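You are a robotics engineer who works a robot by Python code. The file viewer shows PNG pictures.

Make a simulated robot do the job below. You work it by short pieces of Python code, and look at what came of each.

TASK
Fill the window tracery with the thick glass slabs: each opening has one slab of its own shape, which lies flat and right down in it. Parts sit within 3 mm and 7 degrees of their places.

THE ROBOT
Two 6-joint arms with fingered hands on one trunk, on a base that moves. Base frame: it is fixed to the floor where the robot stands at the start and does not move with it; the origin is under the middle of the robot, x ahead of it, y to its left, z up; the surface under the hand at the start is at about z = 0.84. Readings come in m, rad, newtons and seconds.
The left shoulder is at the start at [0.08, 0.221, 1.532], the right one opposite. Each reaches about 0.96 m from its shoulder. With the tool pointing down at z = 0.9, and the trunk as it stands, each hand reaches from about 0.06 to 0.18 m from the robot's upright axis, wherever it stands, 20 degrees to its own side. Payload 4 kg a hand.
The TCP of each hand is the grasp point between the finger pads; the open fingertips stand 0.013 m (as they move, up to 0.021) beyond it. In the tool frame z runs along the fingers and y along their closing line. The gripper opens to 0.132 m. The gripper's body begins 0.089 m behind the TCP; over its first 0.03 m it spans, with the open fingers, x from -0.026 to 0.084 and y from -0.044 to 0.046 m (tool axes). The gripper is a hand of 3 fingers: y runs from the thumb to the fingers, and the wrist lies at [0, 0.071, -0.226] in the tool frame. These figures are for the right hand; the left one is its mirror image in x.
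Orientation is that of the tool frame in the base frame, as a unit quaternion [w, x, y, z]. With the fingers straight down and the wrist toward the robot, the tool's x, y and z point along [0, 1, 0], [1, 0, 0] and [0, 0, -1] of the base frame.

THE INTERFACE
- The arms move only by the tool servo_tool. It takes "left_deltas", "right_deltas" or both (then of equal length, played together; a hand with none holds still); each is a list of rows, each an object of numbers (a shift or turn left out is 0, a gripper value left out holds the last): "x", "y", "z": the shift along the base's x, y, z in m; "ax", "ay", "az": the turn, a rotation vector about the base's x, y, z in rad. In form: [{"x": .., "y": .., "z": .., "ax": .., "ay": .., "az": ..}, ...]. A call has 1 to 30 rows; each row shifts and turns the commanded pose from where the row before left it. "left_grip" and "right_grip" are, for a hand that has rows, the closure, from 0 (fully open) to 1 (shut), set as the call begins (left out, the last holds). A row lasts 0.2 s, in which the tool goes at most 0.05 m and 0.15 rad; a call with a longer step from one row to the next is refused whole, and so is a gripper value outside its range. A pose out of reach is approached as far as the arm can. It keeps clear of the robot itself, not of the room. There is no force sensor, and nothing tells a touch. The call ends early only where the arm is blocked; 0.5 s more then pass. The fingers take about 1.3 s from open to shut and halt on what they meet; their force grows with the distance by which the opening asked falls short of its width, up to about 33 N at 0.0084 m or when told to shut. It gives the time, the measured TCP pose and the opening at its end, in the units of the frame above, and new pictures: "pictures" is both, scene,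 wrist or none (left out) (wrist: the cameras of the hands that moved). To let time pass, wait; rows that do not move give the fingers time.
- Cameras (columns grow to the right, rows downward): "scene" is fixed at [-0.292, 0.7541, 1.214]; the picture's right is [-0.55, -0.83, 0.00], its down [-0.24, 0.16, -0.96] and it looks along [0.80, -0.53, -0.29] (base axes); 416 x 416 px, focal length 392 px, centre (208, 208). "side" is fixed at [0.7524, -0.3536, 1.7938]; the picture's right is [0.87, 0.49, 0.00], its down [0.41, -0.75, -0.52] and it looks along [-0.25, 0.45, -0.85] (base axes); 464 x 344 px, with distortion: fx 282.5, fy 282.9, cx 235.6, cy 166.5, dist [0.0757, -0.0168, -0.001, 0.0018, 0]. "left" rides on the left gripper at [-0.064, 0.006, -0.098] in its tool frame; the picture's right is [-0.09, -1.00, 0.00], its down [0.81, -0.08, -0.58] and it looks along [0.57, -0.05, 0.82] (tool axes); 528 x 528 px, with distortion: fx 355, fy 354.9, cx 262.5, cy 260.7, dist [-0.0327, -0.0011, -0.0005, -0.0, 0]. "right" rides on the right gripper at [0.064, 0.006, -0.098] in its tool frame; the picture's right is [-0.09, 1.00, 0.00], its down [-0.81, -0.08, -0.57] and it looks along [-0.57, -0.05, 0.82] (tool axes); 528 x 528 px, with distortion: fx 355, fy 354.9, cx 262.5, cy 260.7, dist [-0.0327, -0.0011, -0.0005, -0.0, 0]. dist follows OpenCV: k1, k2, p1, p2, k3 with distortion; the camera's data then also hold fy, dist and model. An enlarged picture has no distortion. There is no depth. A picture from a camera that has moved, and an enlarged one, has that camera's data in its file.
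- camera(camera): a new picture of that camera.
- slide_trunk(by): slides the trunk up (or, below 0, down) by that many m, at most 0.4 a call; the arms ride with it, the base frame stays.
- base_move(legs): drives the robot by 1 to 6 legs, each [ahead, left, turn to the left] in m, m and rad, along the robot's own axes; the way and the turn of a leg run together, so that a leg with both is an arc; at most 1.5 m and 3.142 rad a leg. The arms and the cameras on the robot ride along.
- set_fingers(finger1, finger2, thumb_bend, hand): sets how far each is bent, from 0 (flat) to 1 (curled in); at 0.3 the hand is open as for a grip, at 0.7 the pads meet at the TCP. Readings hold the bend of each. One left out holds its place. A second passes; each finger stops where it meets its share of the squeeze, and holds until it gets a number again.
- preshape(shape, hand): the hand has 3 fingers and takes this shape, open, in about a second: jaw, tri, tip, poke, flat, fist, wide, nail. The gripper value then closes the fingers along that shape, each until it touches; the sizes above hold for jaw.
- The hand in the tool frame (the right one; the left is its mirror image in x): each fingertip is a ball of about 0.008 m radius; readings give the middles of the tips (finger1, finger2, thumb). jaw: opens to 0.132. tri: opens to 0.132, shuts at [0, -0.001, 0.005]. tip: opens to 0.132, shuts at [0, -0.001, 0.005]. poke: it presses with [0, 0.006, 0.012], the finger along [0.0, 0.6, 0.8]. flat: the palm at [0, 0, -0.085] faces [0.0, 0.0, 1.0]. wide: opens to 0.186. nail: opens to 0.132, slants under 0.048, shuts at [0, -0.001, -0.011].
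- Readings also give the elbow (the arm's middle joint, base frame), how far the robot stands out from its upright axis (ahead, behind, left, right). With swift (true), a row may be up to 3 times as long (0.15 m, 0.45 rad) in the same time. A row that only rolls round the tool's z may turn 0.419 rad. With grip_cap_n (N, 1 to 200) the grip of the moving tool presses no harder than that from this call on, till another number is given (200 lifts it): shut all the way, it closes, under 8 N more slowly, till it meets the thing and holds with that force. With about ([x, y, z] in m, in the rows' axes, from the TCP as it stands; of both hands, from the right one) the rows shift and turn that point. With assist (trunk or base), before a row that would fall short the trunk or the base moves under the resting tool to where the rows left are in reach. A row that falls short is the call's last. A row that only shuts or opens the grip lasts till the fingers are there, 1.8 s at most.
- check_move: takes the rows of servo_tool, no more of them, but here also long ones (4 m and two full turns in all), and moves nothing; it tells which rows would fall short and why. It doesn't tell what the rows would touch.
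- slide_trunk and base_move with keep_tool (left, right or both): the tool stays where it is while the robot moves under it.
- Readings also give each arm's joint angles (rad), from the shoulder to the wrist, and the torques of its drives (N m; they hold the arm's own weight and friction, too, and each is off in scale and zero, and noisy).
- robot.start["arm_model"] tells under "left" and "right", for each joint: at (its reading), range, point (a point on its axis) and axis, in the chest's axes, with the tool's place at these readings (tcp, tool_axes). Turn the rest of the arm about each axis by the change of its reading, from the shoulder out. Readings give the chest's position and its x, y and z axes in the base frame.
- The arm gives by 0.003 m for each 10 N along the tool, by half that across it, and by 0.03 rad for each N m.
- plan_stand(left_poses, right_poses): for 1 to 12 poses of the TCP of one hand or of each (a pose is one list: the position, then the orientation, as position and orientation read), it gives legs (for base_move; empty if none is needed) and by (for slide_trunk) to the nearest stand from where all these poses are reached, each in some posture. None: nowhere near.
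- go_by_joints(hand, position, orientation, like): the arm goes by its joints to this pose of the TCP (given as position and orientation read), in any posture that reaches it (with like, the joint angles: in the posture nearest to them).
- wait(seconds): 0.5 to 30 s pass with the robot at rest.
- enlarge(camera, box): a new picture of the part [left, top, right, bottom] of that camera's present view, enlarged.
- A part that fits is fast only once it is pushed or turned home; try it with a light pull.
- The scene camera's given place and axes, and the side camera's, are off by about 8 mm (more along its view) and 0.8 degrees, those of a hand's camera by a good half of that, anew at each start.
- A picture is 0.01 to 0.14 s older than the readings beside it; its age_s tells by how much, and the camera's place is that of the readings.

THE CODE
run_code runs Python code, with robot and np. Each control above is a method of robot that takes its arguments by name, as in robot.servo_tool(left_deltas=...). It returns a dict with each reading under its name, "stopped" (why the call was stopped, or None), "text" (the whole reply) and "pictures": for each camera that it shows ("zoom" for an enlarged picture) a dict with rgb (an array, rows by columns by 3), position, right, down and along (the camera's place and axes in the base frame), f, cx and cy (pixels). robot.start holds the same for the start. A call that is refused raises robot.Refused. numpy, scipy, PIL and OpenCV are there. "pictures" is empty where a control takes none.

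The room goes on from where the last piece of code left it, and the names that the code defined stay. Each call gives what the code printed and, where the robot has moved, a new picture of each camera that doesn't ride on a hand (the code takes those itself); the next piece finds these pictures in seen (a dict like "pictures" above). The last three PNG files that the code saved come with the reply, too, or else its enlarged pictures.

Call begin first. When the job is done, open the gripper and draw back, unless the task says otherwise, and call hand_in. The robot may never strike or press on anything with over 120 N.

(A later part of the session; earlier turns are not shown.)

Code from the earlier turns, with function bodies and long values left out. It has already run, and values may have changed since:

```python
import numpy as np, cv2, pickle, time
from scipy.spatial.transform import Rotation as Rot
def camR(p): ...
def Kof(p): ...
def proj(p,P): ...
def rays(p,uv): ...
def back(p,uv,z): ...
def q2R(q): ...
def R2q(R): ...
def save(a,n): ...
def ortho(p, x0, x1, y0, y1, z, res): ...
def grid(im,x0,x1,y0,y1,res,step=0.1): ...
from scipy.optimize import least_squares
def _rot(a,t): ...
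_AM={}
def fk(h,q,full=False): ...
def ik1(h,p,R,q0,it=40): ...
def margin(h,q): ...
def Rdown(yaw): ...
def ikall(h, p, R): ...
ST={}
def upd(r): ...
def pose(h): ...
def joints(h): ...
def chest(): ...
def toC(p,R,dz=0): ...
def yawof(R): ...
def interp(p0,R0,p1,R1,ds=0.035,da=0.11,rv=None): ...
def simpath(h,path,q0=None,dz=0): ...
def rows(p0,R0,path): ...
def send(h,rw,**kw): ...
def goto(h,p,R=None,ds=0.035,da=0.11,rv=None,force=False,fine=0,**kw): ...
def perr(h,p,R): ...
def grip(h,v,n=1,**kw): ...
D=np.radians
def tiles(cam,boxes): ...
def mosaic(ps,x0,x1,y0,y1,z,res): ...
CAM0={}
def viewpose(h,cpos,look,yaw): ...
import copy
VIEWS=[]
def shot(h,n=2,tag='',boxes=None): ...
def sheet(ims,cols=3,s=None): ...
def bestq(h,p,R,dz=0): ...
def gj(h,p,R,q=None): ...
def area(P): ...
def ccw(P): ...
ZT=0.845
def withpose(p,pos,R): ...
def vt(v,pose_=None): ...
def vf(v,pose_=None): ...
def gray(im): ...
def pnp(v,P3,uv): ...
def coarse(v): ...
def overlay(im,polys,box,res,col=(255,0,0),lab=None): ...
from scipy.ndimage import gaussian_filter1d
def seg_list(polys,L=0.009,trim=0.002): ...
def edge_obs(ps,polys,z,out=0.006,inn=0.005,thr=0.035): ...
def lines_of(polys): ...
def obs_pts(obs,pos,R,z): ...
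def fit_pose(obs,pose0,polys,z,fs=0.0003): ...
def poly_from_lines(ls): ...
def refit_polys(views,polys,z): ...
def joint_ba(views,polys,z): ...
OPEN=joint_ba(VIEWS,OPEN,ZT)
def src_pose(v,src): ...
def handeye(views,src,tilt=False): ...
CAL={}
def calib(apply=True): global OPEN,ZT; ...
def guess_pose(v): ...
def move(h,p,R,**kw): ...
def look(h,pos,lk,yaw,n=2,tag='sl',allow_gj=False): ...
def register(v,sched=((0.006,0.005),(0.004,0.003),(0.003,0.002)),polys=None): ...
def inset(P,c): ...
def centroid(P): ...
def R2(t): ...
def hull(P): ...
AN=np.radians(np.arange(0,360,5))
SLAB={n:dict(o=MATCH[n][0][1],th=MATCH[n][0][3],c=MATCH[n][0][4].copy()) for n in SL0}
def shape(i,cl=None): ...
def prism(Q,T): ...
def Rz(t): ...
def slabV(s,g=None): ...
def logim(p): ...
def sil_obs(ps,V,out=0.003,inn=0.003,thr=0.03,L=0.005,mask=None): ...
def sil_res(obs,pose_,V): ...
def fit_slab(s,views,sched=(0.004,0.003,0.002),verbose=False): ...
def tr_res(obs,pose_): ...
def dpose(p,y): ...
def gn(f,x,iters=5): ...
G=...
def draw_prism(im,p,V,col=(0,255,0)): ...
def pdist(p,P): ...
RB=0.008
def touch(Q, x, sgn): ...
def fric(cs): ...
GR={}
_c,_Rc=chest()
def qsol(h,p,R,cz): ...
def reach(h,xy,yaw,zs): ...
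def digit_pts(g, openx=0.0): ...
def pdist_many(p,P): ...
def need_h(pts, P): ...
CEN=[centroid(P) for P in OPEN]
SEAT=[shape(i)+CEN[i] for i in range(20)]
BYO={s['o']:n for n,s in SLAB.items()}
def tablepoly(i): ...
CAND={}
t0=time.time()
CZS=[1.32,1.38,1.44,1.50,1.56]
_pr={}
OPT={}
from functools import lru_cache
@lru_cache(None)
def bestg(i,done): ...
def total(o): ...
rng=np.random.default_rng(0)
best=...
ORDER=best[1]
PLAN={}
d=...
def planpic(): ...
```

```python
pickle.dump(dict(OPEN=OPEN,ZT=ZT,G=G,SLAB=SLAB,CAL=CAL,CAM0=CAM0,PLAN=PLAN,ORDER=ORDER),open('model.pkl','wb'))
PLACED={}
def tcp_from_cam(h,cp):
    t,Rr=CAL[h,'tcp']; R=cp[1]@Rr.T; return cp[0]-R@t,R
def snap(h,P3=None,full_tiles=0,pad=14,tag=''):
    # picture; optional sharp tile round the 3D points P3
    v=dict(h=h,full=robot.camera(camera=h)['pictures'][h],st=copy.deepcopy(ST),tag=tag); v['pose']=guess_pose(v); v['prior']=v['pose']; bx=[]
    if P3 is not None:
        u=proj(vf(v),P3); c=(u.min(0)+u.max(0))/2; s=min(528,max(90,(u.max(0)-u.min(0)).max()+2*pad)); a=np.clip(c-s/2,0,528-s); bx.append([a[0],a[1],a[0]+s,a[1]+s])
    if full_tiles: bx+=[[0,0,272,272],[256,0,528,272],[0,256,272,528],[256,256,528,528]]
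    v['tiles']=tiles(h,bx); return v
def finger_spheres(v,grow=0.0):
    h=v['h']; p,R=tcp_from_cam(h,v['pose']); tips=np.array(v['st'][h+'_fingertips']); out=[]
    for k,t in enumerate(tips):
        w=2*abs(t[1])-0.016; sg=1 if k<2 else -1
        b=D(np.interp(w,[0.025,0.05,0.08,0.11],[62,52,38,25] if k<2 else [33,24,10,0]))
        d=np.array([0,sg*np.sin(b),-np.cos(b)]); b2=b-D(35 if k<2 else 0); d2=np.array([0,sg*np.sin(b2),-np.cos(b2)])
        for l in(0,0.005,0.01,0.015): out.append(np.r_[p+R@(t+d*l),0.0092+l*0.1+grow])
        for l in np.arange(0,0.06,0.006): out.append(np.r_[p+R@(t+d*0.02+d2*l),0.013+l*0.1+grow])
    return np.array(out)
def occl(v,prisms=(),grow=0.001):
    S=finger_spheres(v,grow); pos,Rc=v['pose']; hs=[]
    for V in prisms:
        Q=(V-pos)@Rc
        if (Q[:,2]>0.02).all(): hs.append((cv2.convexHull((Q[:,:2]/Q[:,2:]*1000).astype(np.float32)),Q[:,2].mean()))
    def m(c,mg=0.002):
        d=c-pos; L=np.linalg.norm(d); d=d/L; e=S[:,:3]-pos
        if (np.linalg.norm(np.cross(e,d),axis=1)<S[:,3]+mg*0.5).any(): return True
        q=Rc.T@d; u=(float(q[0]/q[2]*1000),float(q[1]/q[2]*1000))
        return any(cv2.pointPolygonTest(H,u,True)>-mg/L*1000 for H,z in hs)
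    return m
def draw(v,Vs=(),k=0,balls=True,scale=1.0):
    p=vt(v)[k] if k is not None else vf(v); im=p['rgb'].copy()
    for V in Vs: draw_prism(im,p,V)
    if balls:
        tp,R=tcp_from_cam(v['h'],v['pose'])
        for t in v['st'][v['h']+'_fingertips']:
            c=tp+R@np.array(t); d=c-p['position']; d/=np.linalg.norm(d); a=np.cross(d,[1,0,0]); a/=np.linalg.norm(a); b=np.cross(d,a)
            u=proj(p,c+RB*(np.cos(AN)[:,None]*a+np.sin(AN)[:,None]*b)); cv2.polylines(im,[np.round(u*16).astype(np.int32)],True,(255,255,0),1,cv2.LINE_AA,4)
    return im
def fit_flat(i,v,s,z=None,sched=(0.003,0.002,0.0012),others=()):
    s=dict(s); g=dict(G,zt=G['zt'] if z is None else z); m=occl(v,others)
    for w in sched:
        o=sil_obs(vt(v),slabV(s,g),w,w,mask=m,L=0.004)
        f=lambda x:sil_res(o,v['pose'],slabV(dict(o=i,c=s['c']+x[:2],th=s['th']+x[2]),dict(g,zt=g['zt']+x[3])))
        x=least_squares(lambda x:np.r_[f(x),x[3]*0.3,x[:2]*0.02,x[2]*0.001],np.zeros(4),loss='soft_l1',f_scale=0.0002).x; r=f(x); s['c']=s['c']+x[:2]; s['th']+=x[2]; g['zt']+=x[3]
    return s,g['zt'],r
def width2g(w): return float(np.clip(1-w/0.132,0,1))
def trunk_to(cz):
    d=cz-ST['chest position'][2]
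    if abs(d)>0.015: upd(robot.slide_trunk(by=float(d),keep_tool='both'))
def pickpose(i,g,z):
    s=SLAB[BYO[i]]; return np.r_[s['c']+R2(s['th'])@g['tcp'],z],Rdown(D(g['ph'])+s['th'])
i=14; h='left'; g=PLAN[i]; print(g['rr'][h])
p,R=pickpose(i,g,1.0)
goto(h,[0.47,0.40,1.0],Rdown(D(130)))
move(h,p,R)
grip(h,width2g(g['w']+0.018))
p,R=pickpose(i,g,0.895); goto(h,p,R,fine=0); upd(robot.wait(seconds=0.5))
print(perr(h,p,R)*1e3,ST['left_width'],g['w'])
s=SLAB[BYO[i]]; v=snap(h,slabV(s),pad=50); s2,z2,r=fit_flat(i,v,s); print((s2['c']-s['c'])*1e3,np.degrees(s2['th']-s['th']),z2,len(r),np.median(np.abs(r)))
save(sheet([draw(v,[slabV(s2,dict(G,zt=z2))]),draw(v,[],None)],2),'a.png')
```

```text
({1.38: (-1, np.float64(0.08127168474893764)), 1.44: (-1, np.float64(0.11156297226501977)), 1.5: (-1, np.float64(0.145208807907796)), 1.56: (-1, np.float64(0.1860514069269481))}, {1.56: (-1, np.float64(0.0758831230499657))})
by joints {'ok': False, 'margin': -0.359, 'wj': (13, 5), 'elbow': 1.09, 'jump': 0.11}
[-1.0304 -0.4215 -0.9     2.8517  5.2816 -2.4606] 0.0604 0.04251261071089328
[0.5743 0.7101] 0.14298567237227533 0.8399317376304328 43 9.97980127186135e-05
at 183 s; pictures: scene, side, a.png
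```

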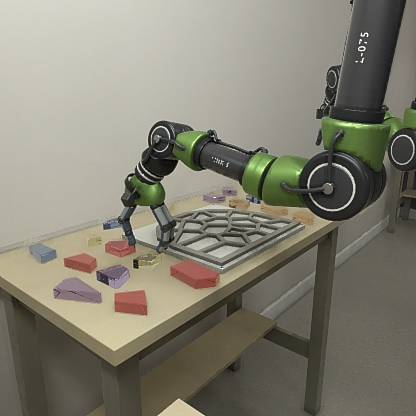

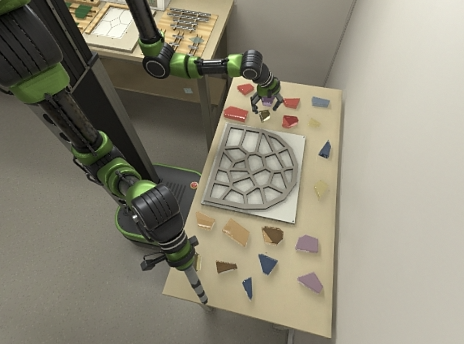

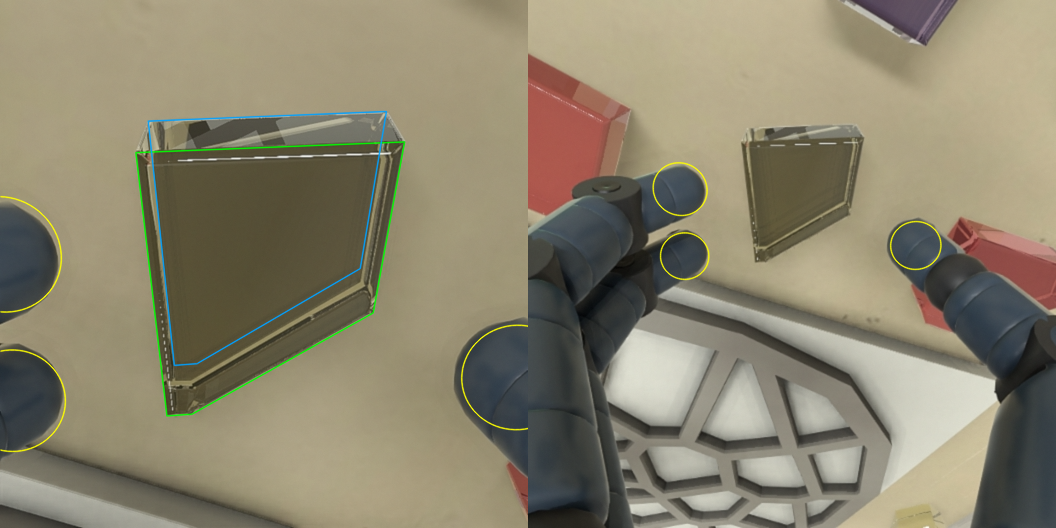

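```python
def step_to(h,cur,tgt,ds=0.01,da=0.08,**kw):
    path=interp(*cur,*tgt,ds,da); s=simpath(h,path)
    assert s['ok'],s
    return send(h,rows(*cur,path),**kw)
trunk_to(1.56); upd(robot.wait(seconds=0.5))
s=SLAB[BYO[i]]; v=snap(h,slabV(s),pad=30); s2,z2,r=fit_flat(i,v,s); print((s2['c']-s['c'])*1e3,z2)
cur=tcp_from_cam(h,v['pose']); z2=(z2+G['zt'])/2
tgt=(np.r_[s2['c']+R2(s2['th'])@g['tcp'],z2+G['T']-0.005+0.0047],Rdown(D(g['ph'])+s2['th']))
mid=(tgt[0]+[0,0,0.025],tgt[1]); step_to(h,cur,mid); step_to(h,mid,tgt,0.008); upd(robot.wait(seconds=0.5))
v1=snap(h,slabV(s),pad=40); s3,z3,r=fit_flat(i,v1,s2); cur=tcp_from_cam(h,v1['pose'])
print('tcp rel slab',(cur[0][:2]-s3['c']-R2(s3['th'])@g['tcp'])*1e3,(cur[0][2]-z3-G['T'])*1e3,z3,len(r))
r=grip(h,1.0,grip_cap_n=12); print(ST['left_width'],ST['left_fingertips'],ST['left_bend']); upd(robot.wait(seconds=0.5)); print(ST['left_width'],ST['left_fingertips'])
v2=snap(h,slabV(s),pad=40); s4,z4,r=fit_flat(i,v2,s3); cur=tcp_from_cam(h,v2['pose'])
print('tcp rel slab',(cur[0][:2]-s4['c']-R2(s4['th'])@g['tcp'])*1e3,(cur[0][2]-z4-G['T'])*1e3,z4,len(r),np.degrees(s4['th']-s3['th']))
save(sheet([draw(v1,[slabV(s3,dict(G,zt=z3))]),draw(v2,[slabV(s4,dict(G,zt=z4))])],2),'a.png')
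```

```text
[ 0.3019 -0.1057] 0.840930969815988
tcp rel slab [-0.0122  0.4621] 0.717433159068661 0.8408216516103283 42
0.0386 [[-0.0118, 0.0286, 0.0043], [0.012, 0.0263, 0.0044], [-0.0002, -0.0274, 0.0042]] [0.57, 0.59, 0.58]
0.0382 [[-0.0118, 0.0286, 0.0043], [0.012, 0.0263, 0.0044], [-0.0002, -0.0274, 0.0042]]
tcp rel slab [0.2037 0.3544] -0.08191954232653412 0.8414675021096524 28 -0.4692551491972777
at 190 s; pictures: scene, side, a.png
```

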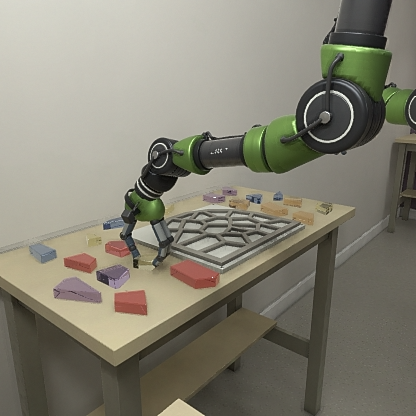

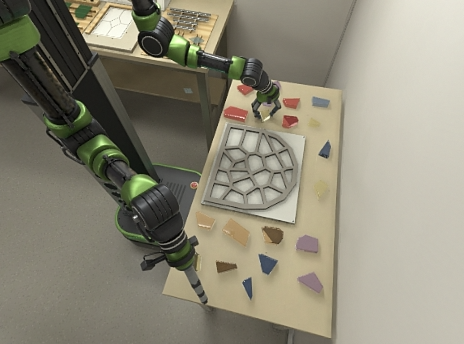

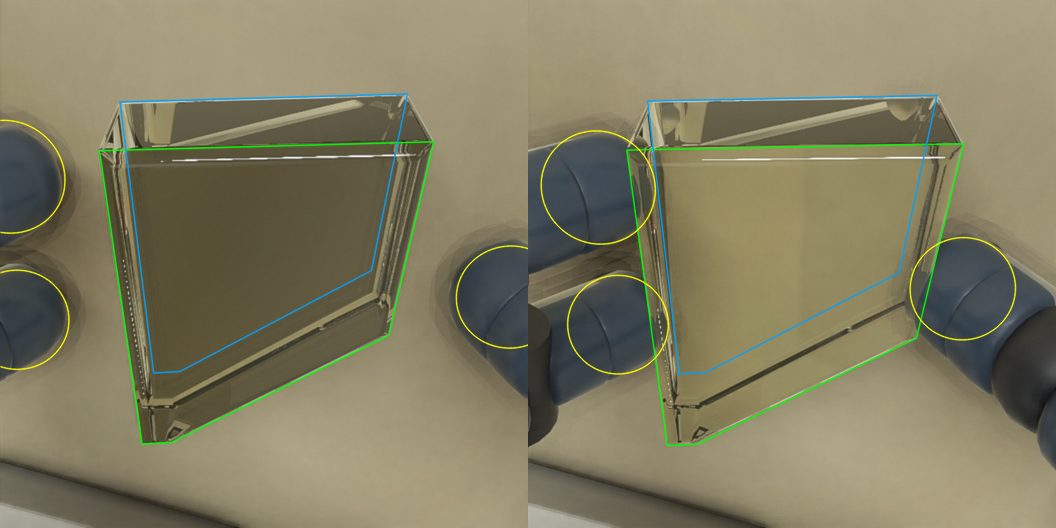

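```python
HELD={}
def set_held(h,i,v,s,z):
    pos,Rc=v['pose']; HELD[h]=dict(i=i,t=Rc.T@(np.r_[s['c'],z]-pos),R=Rc.T@Rz(s['th']))
def held_world(h,cp,H=None):
    H=H or HELD[h]; return cp[0]+cp[1]@H['t'],cp[1]@H['R']
def bodyV(i,ps): return prism(shape(i),G['T'])@ps[1].T+ps[0]
def heldV(h,cp): return bodyV(HELD[h]['i'],held_world(h,cp))
def fit6(i,v,ps,sched=(0.0025,0.0015,0.001),others=(),wt=0.004,thr=0.03):
    m=occl(v,others); p0=ps
    for w in sched:
        o=sil_obs(vt(v),bodyV(i,ps),w,w,mask=m,L=0.003,thr=thr); V0=prism(shape(i),G['T'])
        def f(x):
            q=dpose(ps,x); return sil_res(o,v['pose'],V0@q[1].T+q[0])
        def pr(x):
            q=dpose(ps,x); return np.r_[(q[0]-p0[0])*0.05,Rot.from_matrix(q[1]@p0[1].T).as_rotvec()*[wt,wt,0.001]]
        x=least_squares(lambda x:np.r_[f(x),pr(x)],np.zeros(6),loss='cauchy',f_scale=0.0002).x; r=f(x); ps=dpose(ps,x)
    return ps,r
def cur_cam(h): return guess_pose(dict(h=h,st=ST,full=robot.camera(camera=h)['pictures'][h]))
def inhand(h,full_tiles=0,update=True,wait=0.5,**kw):
    if wait: upd(robot.wait(seconds=wait))
    v=snap(h,heldV(h,cur_cam(h)),full_tiles,pad=25); i=HELD[h]['i']; p0=held_world(h,v['pose']); ps,r=fit6(i,v,p0,**kw)
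    tp,tR=tcp_from_cam(h,v['pose'])
    print(' in hand: change mm',tR.T@(ps[0]-p0[0])*1e3,'deg',np.degrees(tR.T@Rot.from_matrix(ps[1]@p0[1].T).as_rotvec()),'n',len(r),'res',round(np.median(np.abs(r))*1e3,3),'w',ST[h+'_width'])
    if update: HELD[h].update(t=v['pose'][1].T@(ps[0]-v['pose'][0]),R=v['pose'][1].T@ps[1])
    return v
set_held(h,i,v2,s4,z4)
send(h,[dict(z=0.004)]*2+[dict(z=0.008)]*5)
v3=inhand(h); print(ST['left_fingertips'])
save(draw(v3,[heldV(h,v3['pose'])]),'a.png')
```

```text
in hand: change mm [ 0.2393 -0.0754  0.2957] deg [0.2929 0.477  0.1361] n 33 res 0.019 w 0.0382
[[-0.0118, 0.0286, 0.0043], [0.012, 0.0263, 0.0044], [-0.0002, -0.0274, 0.0042]]
at 192 s; pictures: scene, side, a.png
```

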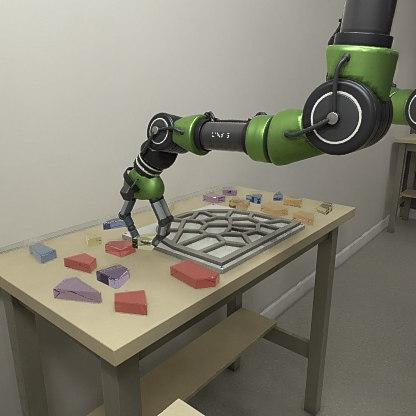

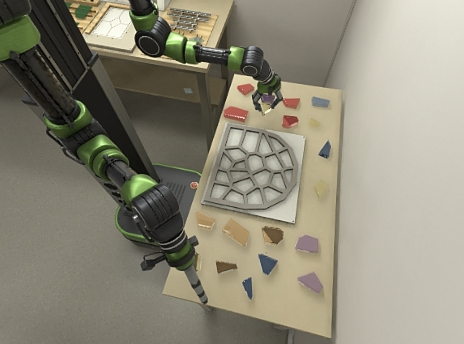

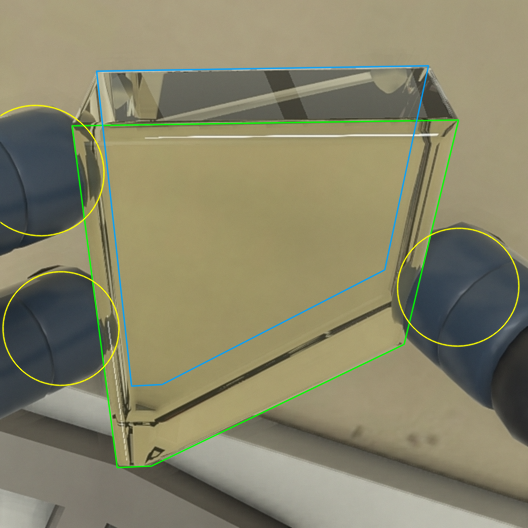

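```python
ZF=ZT-0.0085
def placedV(j): return bodyV(j,PLACED[j])
def edge_obs2(ps,polys,z,out,inn,thr,mask):
    obs=[]; ds=0.0001; S=np.arange(-out,inn,ds); L={}
    for i,j,c,t,n,ll in seg_list(polys,L=0.007):
        c3=np.r_[c,z]; u=proj(ps[-1],c3)
        if np.linalg.norm(c3-ps[0]['position'])>0.33: continue
        T=np.linspace(-ll/2,ll/2,11)
        P=c+S[:,None,None]*n+T[None,:,None]*t; P=np.concatenate([P,np.full(P.shape[:2]+(1,),z)],-1); cor=P[[0,0,-1,-1],[0,-1,0,-1]]
        for k,p in enumerate(ps):
            H,W=p['rgb'].shape[:2]; u=proj(p,cor)
            if (u<1).any() or (u[:,0]>W-2).any() or (u[:,1]>H-2).any(): continue
            if mask(P[0,0],0.0003) or mask(P[0,-1],0.0003) or mask(np.r_[c-t*ll/2,z],0.0008) or mask(np.r_[c+t*ll/2,z],0.0008): break
            if k not in L: L[k]=np.log(p['rgb'].astype(np.float32).mean(2)+8)
            uv=proj(p,P).astype(np.float32); pr=cv2.remap(L[k],uv[...,0],uv[...,1],cv2.INTER_CUBIC).mean(1)
            pxs=np.linalg.norm(uv[-1,5]-uv[0,5])/len(S)
            g=np.abs(gaussian_filter1d(pr,max(1.0,0.5/pxs),order=1,mode='nearest'))/pxs
            if g[:4].max()>thr*0.7: break
            idx=np.where(g>thr)[0]
            if len(idx)==0: break
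            m=idx[0]
            while m+1<len(g) and g[m+1]>=g[m]: m+=1
            if m>=len(g)-2: break
            d=camR(p).T@(np.r_[c+S[m]*n,z]-p['position']); obs.append((i,j,d[0]/d[2],d[1]/d[2],S[m],g[m])); break
    return np.array(obs).reshape(-1,6)
def localize(v,held=True,extra=(),verbose=True):
    h=v['h']
    for o_,i_ in((0.003,0.002),(0.0015,0.001)):
        m=occl(v,[placedV(j) for j in PLACED]+([heldV(h,v['pose'])] if held else [])+list(extra))
        o=edge_obs2(vt(v),OPEN,ZT,o_,i_,0.025,m); ps=v['pose']; pr=v['prior']
        fr=tr_res(o,ps) if len(o) else (lambda p:np.zeros(0))
        so=[]
        for j in PLACED:
            V=placedV(j)
            if np.linalg.norm(V.mean(0)-ps[0])>0.24 or len(o)>120: continue
            mj=occl(v,[placedV(k) for k in PLACED if k!=j]+([heldV(h,ps)] if held else [])+list(extra))
            oo=sil_obs(vt(v),V,i_,i_,mask=lambda c:c[2]<V[:,2].max()-0.003 or mj(c,0.001),L=0.007)
            if len(oo): so.append((oo,V))
        def f(x):
            q=dpose(ps,x); r=np.concatenate([fr(q)/0.0001]+[sil_res(oo,q,V)/0.00025 for oo,V in so])
            return np.r_[r,(q[0]-pr[0])/0.0005,Rot.from_matrix(q[1]@pr[1].T).as_rotvec()/0.0008],np.r_[np.ones(len(r),bool),np.zeros(6,bool)]
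        x,sd=gn(f,np.zeros(6),8); v['pose']=dpose(ps,x); r,rob=f(x)
    v['lobs']=o
    if verbose: print(' localize n',len(o),sum(len(a) for a,b in so),'res',round(float(np.median(np.abs(r[rob])))*0.1,3) if rob.any() else None,'shift',(tcp_from_cam(h,v['pose'])[0]-tcp_from_cam(h,pr)[0])*1e3,'sd',sd[:3]*1e3)
    return v
def tcp_for(h,ps):
    # TCP pose that puts the held slab at pose ps
    H=HELD[h]; Rc=ps[1]@H['R'].T; return tcp_from_cam(h,(ps[0]-Rc@H['t'],Rc))
def seatpose(i,dz): return np.r_[CEN[i],ZF+dz],np.eye(3)
def seaterr(i,ps):
    V=bodyV(i,ps); n=len(V)//2; e=np.linalg.norm(V[:n,:2]-SEAT[i],axis=1).max()
    print(' slab vs seat: xy',(ps[0][:2]-CEN[i])*1e3,'height',round((ps[0][2]-ZF)*1e3,2),'rot deg',np.degrees(Rot.from_matrix(ps[1]).as_rotvec()),'worst corner',round(e*1e3,2)); return e
def drawfull(v,Vs=(),s=2):
    p=vf(v); p=dict(p,f=p['f']*s,fy=p['fy']*s,cx=(p['cx']+.5)*s-.5,cy=(p['cy']+.5)*s-.5); im=cv2.resize(p['rgb'],None,fx=s,fy=s,interpolation=cv2.INTER_CUBIC)
    for V in Vs: draw_prism(im,p,V)
    if 'lobs' in v and len(v['lobs']):
        Q=obs_pts(v['lobs'],*v['pose'],ZT)
        for u in proj(p,np.c_[Q,np.full(len(Q),ZT)]): cv2.circle(im,(int(round(u[0])),int(round(u[1]))),2,(255,0,0),-1)
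    return im
p,R=tcp_for(h,seatpose(i,0.035)); print(p,simpath(h,interp(*pose(h),p,R)))
goto(h,p,R,ds=0.025,da=0.08)
p,R=tcp_for(h,seatpose(i,0.013)); goto(h,p,R,ds=0.008)
v4=inhand(h,full_tiles=1,update=False); localize(v4); ps=held_world(h,v4['pose']); seaterr(i,ps)
save(drawfull(v4,[heldV(h,v4['pose'])]),'a.png')
```

```text
[0.4574 0.0706 0.9086] {'ok': True, 'margin': 0.098, 'wj': (10, 4), 'elbow': 1.182, 'jump': 0.25, 'q': array([-0.853 ,  0.3261,  1.1203, -0.5164, -1.9093, -0.8968])}
 in hand: change mm [-1.9801  0.7323 -2.3753] deg [-0.188  -3.6975 -1.1811] n 25 res 0.068 w 0.0382
 localize n 203 0 res 0.017 shift [-0.106  -0.4788 -0.0078] sd [0.0286 0.0438 0.0459]
 slab vs seat: xy [-0.1125  0.5547] height 13.97 rot deg [0.0891 0.0392 0.079 ] worst corner 0.61
at 197 s; pictures: scene, side, a.png
```

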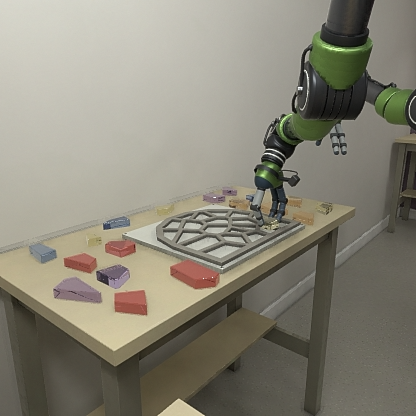

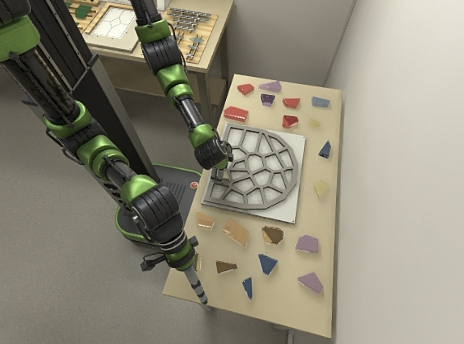

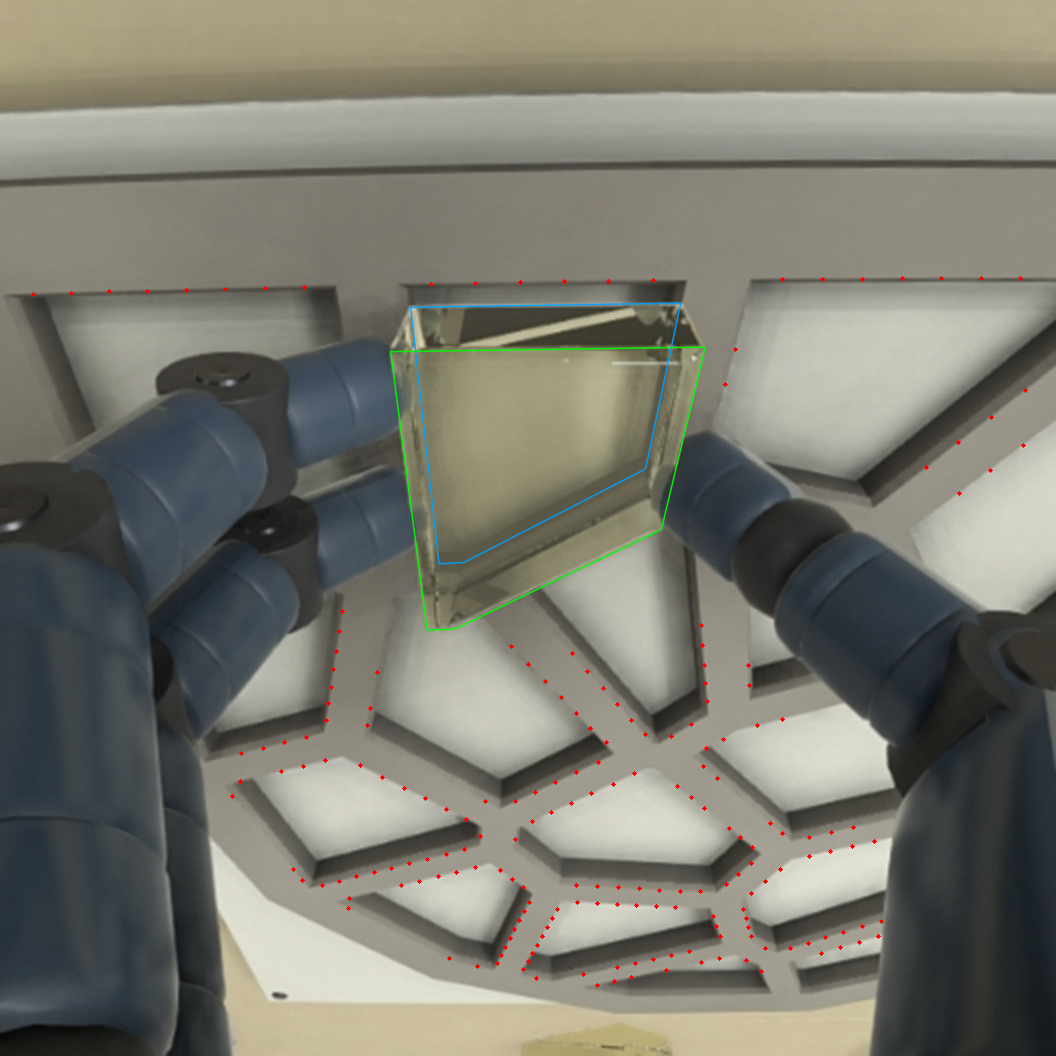

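```python
def align(h,v,dz,ds=0.004):
    i=HELD[h]['i']; cur=tcp_from_cam(h,v['pose']); tgt=tcp_for(h,seatpose(i,dz))
    return step_to(h,cur,tgt,ds)
def check(h,refit=True):
    v=inhand(h,full_tiles=1,update=False,sched=(0.0008,0.0006),wt=0.02); localize(v); v['err']=seaterr(HELD[h]['i'],held_world(h,v['pose'])); return v
align(h,v4,0.0105); v5=check(h)
assert v5['err']<0.0008
align(h,v5,0.0032,0.0025); v6=check(h)
save(sheet([draw(v,[heldV(h,v['pose'])],balls=False) for v in (v5,v6)],2),'a.png')
```

```text
in hand: change mm [-0.127   0.0228 -0.2536] deg [ 0.2325 -0.1494  0.1522] n 28 res 0.032 w 0.0382
 localize n 210 0 res 0.009 shift [-0.6694 -0.1172  0.1574] sd [0.0276 0.0432 0.0435]
 slab vs seat: xy [0.2594 0.4463] height 11.03 rot deg [0.0868 0.0294 0.0703] worst corner 0.56
 in hand: change mm [-0.0306  0.0011  0.2933] deg [ 0.0296 -0.0599  0.3783] n 14 res 0.015 w 0.0382
 localize n 205 0 res 0.013 shift [-0.6627 -0.7003  0.196 ] sd [0.031  0.0408 0.0442]
 slab vs seat: xy [ 0.2585 -0.3483] height 2.41 rot deg [-0.1344 -0.3191 -0.3962] worst corner 0.63
at 200 s; pictures: scene, side, a.png
```

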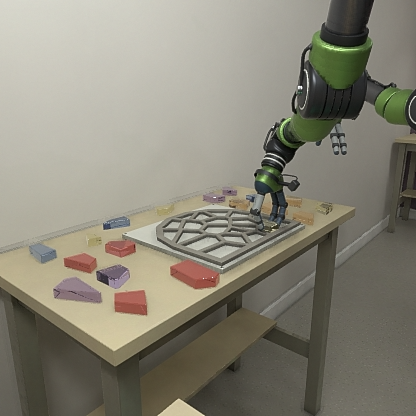

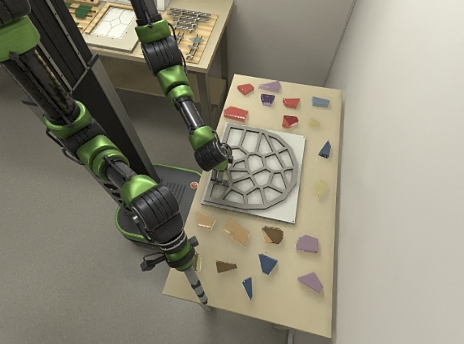

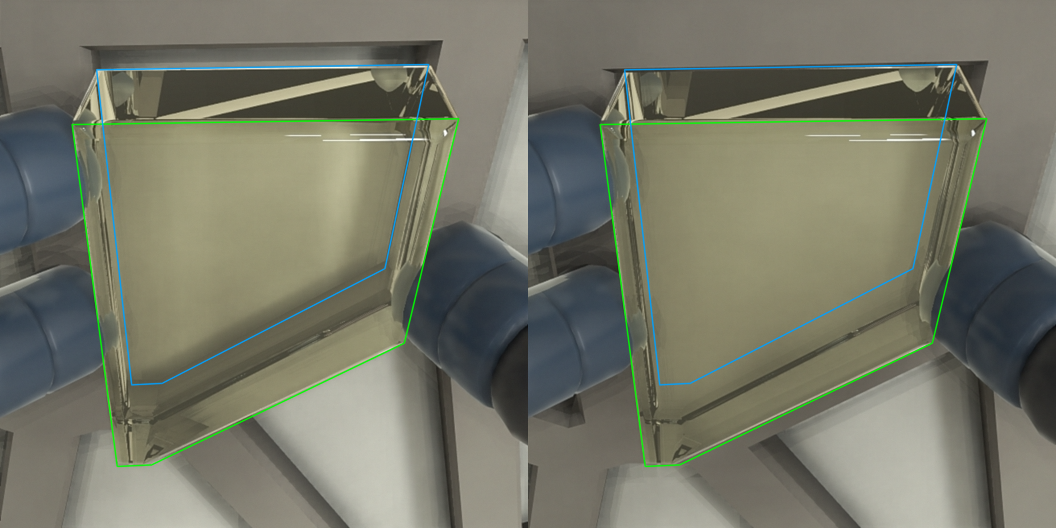

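```python
grip(h,width2g(g['w']+0.006)); print(ST['left_width'],ST['left_fingertips'])
send(h,[dict(z=0.005)]*2+[dict(z=0.012)]*3); grip(h,width2g(0.10)); upd(robot.wait(seconds=0.5))
del HELD[h]
def top_obs(v,i,ps,w,others):
    V=bodyV(i,ps); zt=V[:,2].max()-0.008; m=occl(v,others)
    return sil_obs(vt(v),V,w,w,mask=lambda c:c[2]<zt or m(c,0.001),L=0.003)
def seated(h,i,v=None):
    ps=seatpose(i,0)
    if v is None:
        v=snap(h,bodyV(i,ps),1,pad=25); localize(v,held=False,extra=[bodyV(i,ps)])
    V0=prism(shape(i),G['T']); oth=[placedV(j) for j in PLACED if j!=i]
    for w in(0.0022,0.0012,0.0008):
        o=top_obs(v,i,ps,w,oth)
        def pp(x): return dpose(ps,np.r_[x[:3],0,0,x[3]])
        def f(x): q=pp(x); return sil_res(o,v['pose'],V0@q[1].T+q[0])
        x=least_squares(lambda x:np.r_[f(x),(pp(x)[0]-seatpose(i,0)[0])*0.15,x[3]*0.003],np.zeros(4),loss='cauchy',f_scale=0.00015).x; r=f(x); ps=pp(x)
    print(' seated fit n',len(r),'res',round(np.median(np.abs(r))*1e3,3)); seaterr(i,ps)
    return v,ps
v7,ps=seated(h,i)
save(sheet([draw(v7,[bodyV(i,ps)],balls=False),v7['tiles'][0]['rgb']],2),'a.png')
```

```text
0.0485 [[-0.0119, 0.0325, 0.0051], [0.012, 0.0325, 0.0041], [0.0003, -0.0329, 0.0035]]
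 localize n 253 0 res 0.023 shift [-0.1928 -1.0669 -0.6962] sd [0.0299 0.0458 0.0463]
 seated fit n 38 res 0.061
 slab vs seat: xy [-0.3753 -0.418 ] height 0.73 rot deg [ 0.      0.     -0.1733] worst corner 0.66
at 204 s; pictures: scene, side, a.png
```

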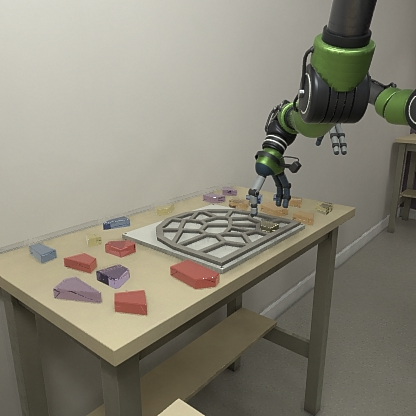

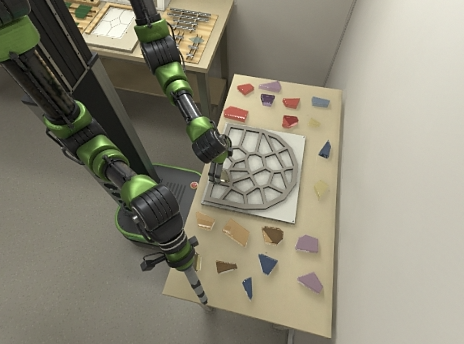

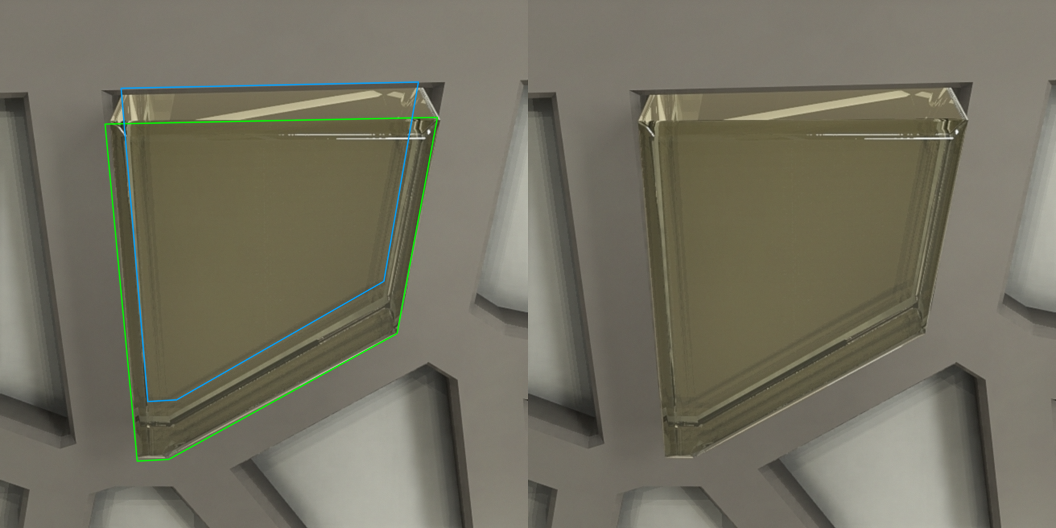

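```python
ZF=ZT-0.008
PLACED[14]=(np.r_[ps[0][:2],ZF],ps[1])
PARKP={'right':([0.58,-0.33],215),'left':([0.33,0.62],178)}
def park(h):
    p,R=pose(h)
    if p[2]<0.95: goto(h,[p[0],p[1],0.96])
    cz=ST['chest position'][2]; xy,y0=PARKP[h]; sg=np.sign(joints(h)[5]); az=0 if h=='right' else 60
    for dy in (50,35,65):
        yaw=(180+(-20 if h=='right' else 53))+dy*(-sg if h=='left' else sg)
        for z in (cz-0.36,):
            tp=np.r_[xy,max(z,0.98)]; R=Rdown(D(yaw))
            if simpath(h,interp(*pose(h),tp,R))['ok']: goto(h,tp,R,ds=0.045); return
    raise RuntimeError('no park')
def trunk_to(cz,h):
    d=cz-ST['chest position'][2]; o='left' if h=='right' else 'right'
    if abs(d)>0.015:
        assert pose(o)[0][2]+d>0.94,'other hand too low'
        upd(robot.slide_trunk(by=float(d),keep_tool=h))
def free_path(h,p,R,**kw):
    # straight if possible, either way round
    p0,R0=pose(h); rv=Rot.from_matrix(R@R0.T).as_rotvec(); a=np.linalg.norm(rv)
    for r_ in [rv]+([rv*(a-2*np.pi)/a] if a>1.5 else []):
        if simpath(h,interp(p0,R0,np.array(p),R,rv=r_))['ok']: goto(h,p,R,rv=r_,**kw); return True
    return False
SWING={'right':np.array([0.60,-0.08]),'left':np.array([0.46,0.36])}
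def neutral_R(h,xy,sg):
    c,Rc=chest(); sh=Rc@_AM[h]['pt'][1]+c; az=np.arctan2(xy[1]-sh[1],xy[0]-sh[0])
    return Rdown(az+np.pi+D(45)*(-sg if h=='left' else sg))
def swing(h,z=1.0):
    sg=np.sign(joints(h)[5]); xy=SWING[h]; p=pose(h)[0]
    if p[2]<0.93:
        for zz in(0.95,0.93,0.915):
            if free_path(h,[p[0],p[1],zz],pose(h)[1]): break
    assert free_path(h,np.r_[xy,z],neutral_R(h,xy,sg),ds=0.03,da=0.1)
    gj(h,np.r_[xy,z],neutral_R(h,xy,-sg))
def travel(h,p,R,cz,**kw):
    # bring the hand to hover pose p,R with the trunk at cz
    q=qsol(h,p,R,cz); assert q is not None
    sg=np.sign(joints(h)[5])
    if np.sign(q[5])!=sg:
        swing(h); trunk_to(cz,h)
    elif abs(cz-ST['chest position'][2])>0.015:
        d=cz-ST['chest position'][2]; p0,R0=pose(h)
        if not all(simpath(h,[(p0,R0)],dz=d*k/4)['ok'] and simpath(h,[(p0,R0)],dz=d*k/4)['margin']>0.04 for k in range(1,5)):
            xy=SWING[h]; assert free_path(h,np.r_[xy,0.95],neutral_R(h,xy,sg),**kw)
        trunk_to(cz,h)
    if not free_path(h,p,R,**kw):
        xy=SWING[h]; assert free_path(h,np.r_[xy,0.95],neutral_R(h,xy,np.sign(joints(h)[5])),**kw); assert free_path(h,p,R,**kw)
def choose_cz(a,b=None):
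    now=ST['chest position'][2]
    sc=lambda cz,m:min(m,0.25)-0.5*abs(cz-now)-(0.1 if cz<1.35 else 0)
    if b:
        both=[cz for cz in a if cz in b]
        if both: return max(both,key=lambda cz:sc(cz,min(a[cz][1],b[cz][1])))
    return max(a,key=lambda cz:sc(cz,a[cz][1]))
def others_on_table(i): return [slabV(SLAB[BYO[j]]) for j in range(20) if j!=i and j not in PLACED and np.linalg.norm(SLAB[BYO[j]]['c']-SLAB[BYO[i]]['c'])<0.15]
def pick(h,i,g,depth=0.0042,cap=12,extra=0.016,place_reach=None):
    s=SLAB[BYO[i]]; p,R=pickpose(i,g,0.92); a=reach(h,p[:2],yawof(R),(0.86,0.92)); cz=choose_cz(a,place_reach)
    if ST[h+'_shape']!='jaw': upd(robot.preshape(shape='jaw',hand=h))
    travel(h,p,R,cz); grip(h,width2g(g['w']+abs(g['dy'])+extra),grip_cap_n=cap)
    p[2]=0.892; goto(h,p,R); upd(robot.wait(seconds=0.5))
    v=snap(h,slabV(s),pad=30); s2,z2,r=fit_flat(i,v,s); print(' hover: slab off',(s2['c']-s['c'])*1e3,round(np.degrees(s2['th']-s['th']),2),'z',round(z2,4),'n',len(r),'res',round(np.median(np.abs(r))*1e3,3),'open',ST[h+'_width'])
    if not(np.linalg.norm(s2['c']-s['c'])<0.003 and abs(z2-G['zt'])<0.003 and len(r)>14):
        save(draw(v,[slabV(s2,dict(G,zt=z2))]),'a.png'); raise RuntimeError('hover fit doubtful')
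    cur=tcp_from_cam(h,v['pose']); zz=(z2+G['zt'])/2
    c2=s2['c']+(s2['c']-v['pose'][0][:2])*(z2-zz)/(v['pose'][0][2]-z2-0.01)
    tgt=(np.r_[c2+R2(s2['th'])@g['tcp'],zz+G['T']-depth+0.0044],Rdown(D(g['ph'])+s2['th']))
    mid=(tgt[0]+[0,0,0.02],tgt[1]); step_to(h,cur,mid); step_to(h,mid,tgt,0.007); upd(robot.wait(seconds=0.5))
    for k in range(3):
        v1=snap(h,slabV(s),pad=30); s3,z3,r=fit_flat(i,v1,s2); cur=tcp_from_cam(h,v1['pose'])
        tgt=(np.r_[s3['c']+R2(s3['th'])@g['tcp'],z3*0.7+G['zt']*0.3+G['T']-depth+0.0044],Rdown(D(g['ph'])+s3['th'])); e=cur[0]-tgt[0]; print(' at grasp: err',e*1e3,'z',round(z3,4),'n',len(r))
        if np.abs(e).max()<0.0009 or k==2: break
        assert np.abs(e).max()<0.004
        step_to(h,cur,tgt); upd(robot.wait(seconds=0.5))
    grip(h,1.0,grip_cap_n=cap); upd(robot.wait(seconds=0.5))
    v2=snap(h,slabV(s),pad=30); s4,z4,r=fit_flat(i,v2,s3,z=z3); cur=tcp_from_cam(h,v2['pose'])
    print(' closed: w',ST[h+'_width'],'exp',round(g['w'],4),'shift',(cur[0][:2]-s4['c']-R2(s4['th'])@g['tcp'])*1e3,'turn',round(np.degrees(s4['th']-s3['th']),2),'tips below top',(z4+G['T']-cur[0][2]+np.array(ST[h+'_fingertips'])[:,2])*1e3)
    set_held(h,i,v2,s4,z4); HELD[h]['g']=g
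    send(h,[dict(z=0.004)]*2+[dict(z=0.008)]*2)
    v3=inhand(h,sched=(0.0015,0.001,0.0007)); 
    ims=[draw(v2,[slabV(s4,dict(G,zt=z4))]),draw(v3,[heldV(h,v3['pose'])])]
    send(h,[dict(z=0.012)]*3); save(sheet(ims,2),'a.png'); return v3
def place_reach(h,i,g): return reach(h,CEN[i]+g['tcp'],D(g['ph']),(0.88,0.92))
h='right'; goto(h,[0.58,-0.33,1.2],Rdown(D(115))) if False else None
park('right'); print(pose('right')[0],joints('right'))
h='left'; i=17; g=PLAN[i]; print(g['rr'][h])
v=pick(h,i,g,place_reach=place_reach(h,i,g))
```

```text
[ 0.5813 -0.3296  1.1977] [ 0.567  0.23   2.157 -0.576 -1.871 -2.515]
({1.38: (-1, np.float64(0.15338692886331118)), 1.44: (-1, np.float64(0.2803548749791469)), 1.5: (-1, np.float64(0.4114849173556667)), 1.56: (-1, np.float64(0.5481380848913149))}, {1.32: (-1, np.float64(0.31501716501518184)), 1.38: (-1, np.float64(0.4352771840677263)), 1.44: (-1, np.float64(0.5654082621479488)), 1.5: (-1, np.float64(0.7088900696240896))})
 hover: slab off [1.1599 0.305 ] 0.17 z 0.8405 n 47 res 0.101 open 0.0683
 at grasp: err [ 0.103   0.6552 -1.192 ] z 0.8414 n 45
 at grasp: err [ 0.4058 -0.2682  0.3899] z 0.8415 n 46
 closed: w 0.0468 exp 0.0514 shift [0.3992 0.2   ] turn 0.18 tips below top [5.819 4.819 4.719]
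 in hand: change mm [0.1322 0.0677 0.5064] deg [-0.3509 -0.3463  0.2302] n 41 res 0.074 w 0.0466
at 224 s; pictures: scene, side, a.png
```

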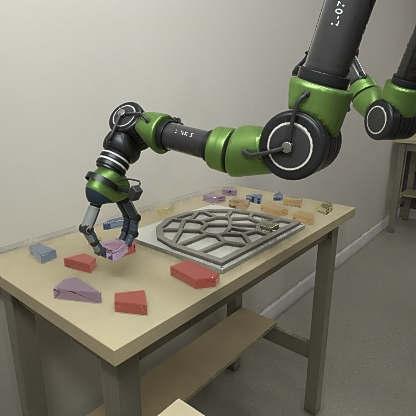

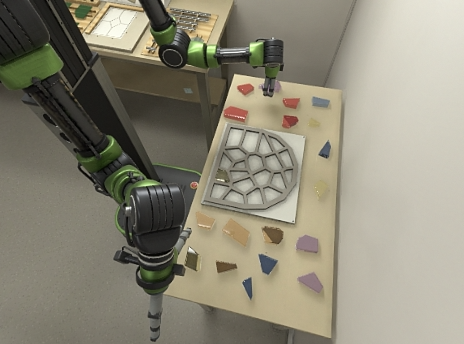

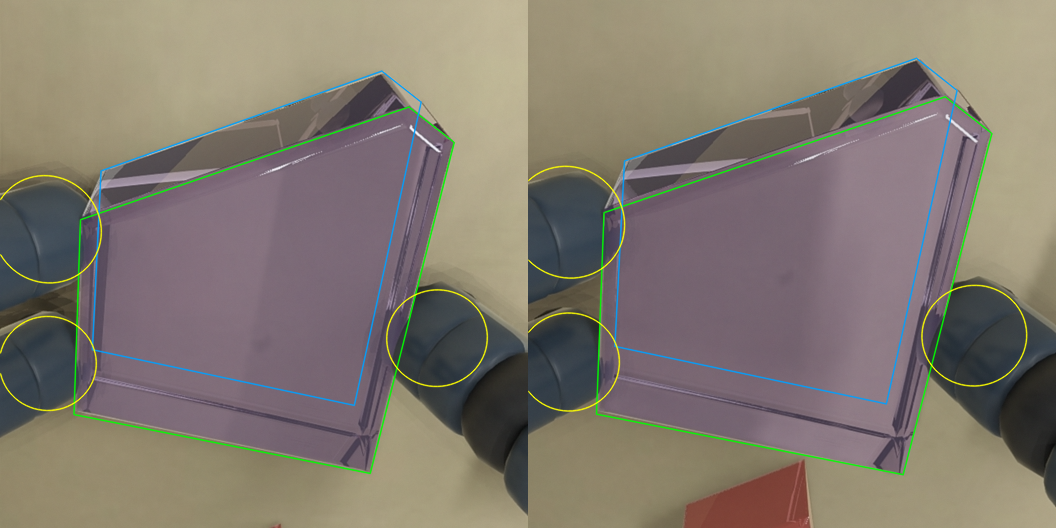

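```python
def tips_in_slab(h):
    H=HELD[h]; tp,tR=tcp_from_cam(h,(np.zeros(3),np.eye(3))); T=tp+np.array(ST[h+'_fingertips'])@tR.T
    return (T-H['t'])@H['R']
def carry(h):
    i=HELD[h]['i']; g=HELD[h]['g']; p,R=tcp_for(h,seatpose(i,0.048)); b=place_reach(h,i,g); sg=np.sign(joints(h)[5])
    b2={k:v for k,v in b.items() if v[0]==sg} or b
    travel(h,p,R,choose_cz(b2),ds=0.025,da=0.09)
def place(h,dz=None,stop=False,opening=0.005):
    i=HELD[h]['i']; g=HELD[h]['g']; carry(h)
    hb=tips_in_slab(h)[:,2].min(); need=max([max(b) for j,b in g['blk'].items() if j in PLACED]+[-1])
    if dz is None: dz=max(0.0008,ZT+0.0098-hb-ZF,G['T']+need-hb)
    print(' tips over slab bottom',round(hb*1e3,1),'need',round(need*1e3,1),'release height',round(dz*1e3,1))
    p,R=tcp_for(h,seatpose(i,0.024)); goto(h,p,R,ds=0.01)
    v=check(h); assert v['err']<0.003
    hv=max(0.0105,dz+0.002)
    for k in range(4):
        align(h,v,hv); v=check(h)
        if v['err']<0.0007: break
    save(drawfull(v,[heldV(h,v['pose'])]),'b.png')
    assert v['err']<0.001
    align(h,v,dz,0.0025); v=check(h); hz=held_world(h,v['pose'])[0][2]-ZF
    if hz>dz+0.0012 and v['err']<0.001 and not stop:
        align(h,v,dz,0.0025); v=check(h); hz=held_world(h,v['pose'])[0][2]-ZF
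    im=draw(v,[heldV(h,v['pose'])],balls=False); save(im,'a.png')
    if stop: return v
    assert hz<dz+0.0015 and v['err']<0.0013,'not down'
    return release(h,im,opening)
def release(h,im,opening=0.005):
    i=HELD[h]['i']; g=HELD[h]['g']
    grip(h,width2g(g['w']+abs(g['dy'])+opening)); 
    send(h,[dict(z=0.005)]*2+[dict(z=0.012)]*3); del HELD[h]; grip(h,width2g(max(0.09,g['w']+0.03))); upd(robot.wait(seconds=0.5))
    v,ps=seated(h,i); PLACED[i]=(np.r_[ps[0][:2],ZF],ps[1])
    save(sheet([im,draw(v,[bodyV(i,ps)],balls=False),v['tiles'][0]['rgb']],3),'a.png')
    pickle.dump(dict(PLACED=PLACED,SLAB=SLAB),open('state.pkl','wb'))
    return v
v=place(h)
```

```text
tips over slab bottom 14.6 need -1000.0 release height 3.2
 in hand: change mm [ 0.2576 -0.1847  0.5198] deg [0.3625 0.343  0.0028] n 30 res 0.042 w 0.0469
 localize n 50 0 res 0.005 shift [-0.7796 -0.8061 -0.2142] sd [0.0902 0.1032 0.0595]
 slab vs seat: xy [-0.8169 -0.7758] height 22.6 rot deg [ 0.142  -0.1875 -0.1244] worst corner 1.2
 in hand: change mm [-0.0133  0.1809 -0.1504] deg [ 0.0352  0.0158 -0.1385] n 21 res 0.019 w 0.047
 localize n 41 0 res 0.004 shift [-0.6352 -0.4123  0.9388] sd [0.0894 0.0993 0.0709]
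 slab vs seat: xy [ 0.2196 -0.3802] height 11.18 rot deg [-0.2811  0.1676 -0.1273] worst corner 0.51
 in hand: change mm [ 0.0362  0.0058 -0.0307] deg [-0.0004 -0.0001  0.0769] n 16 res 0.169 w 0.047
 localize n 32 0 res 0.003 shift [-0.8677  0.3846 -0.1851] sd [0.0985 0.0972 0.0967]
 slab vs seat: xy [ 0.2272 -0.0083] height 2.95 rot deg [-0.2391  0.186  -0.1231] worst corner 0.31
 localize n 81 0 res 0.006 shift [-1.0706  0.6993  0.3317] sd [0.1041 0.1059 0.0481]
 seated fit n 44 res 0.102
 slab vs seat: xy [-2.0598  2.1278] height 4.43 rot deg [0.     0.     0.4053] worst corner 3.14
at 237 s; pictures: scene, side, b.png, a.png
```

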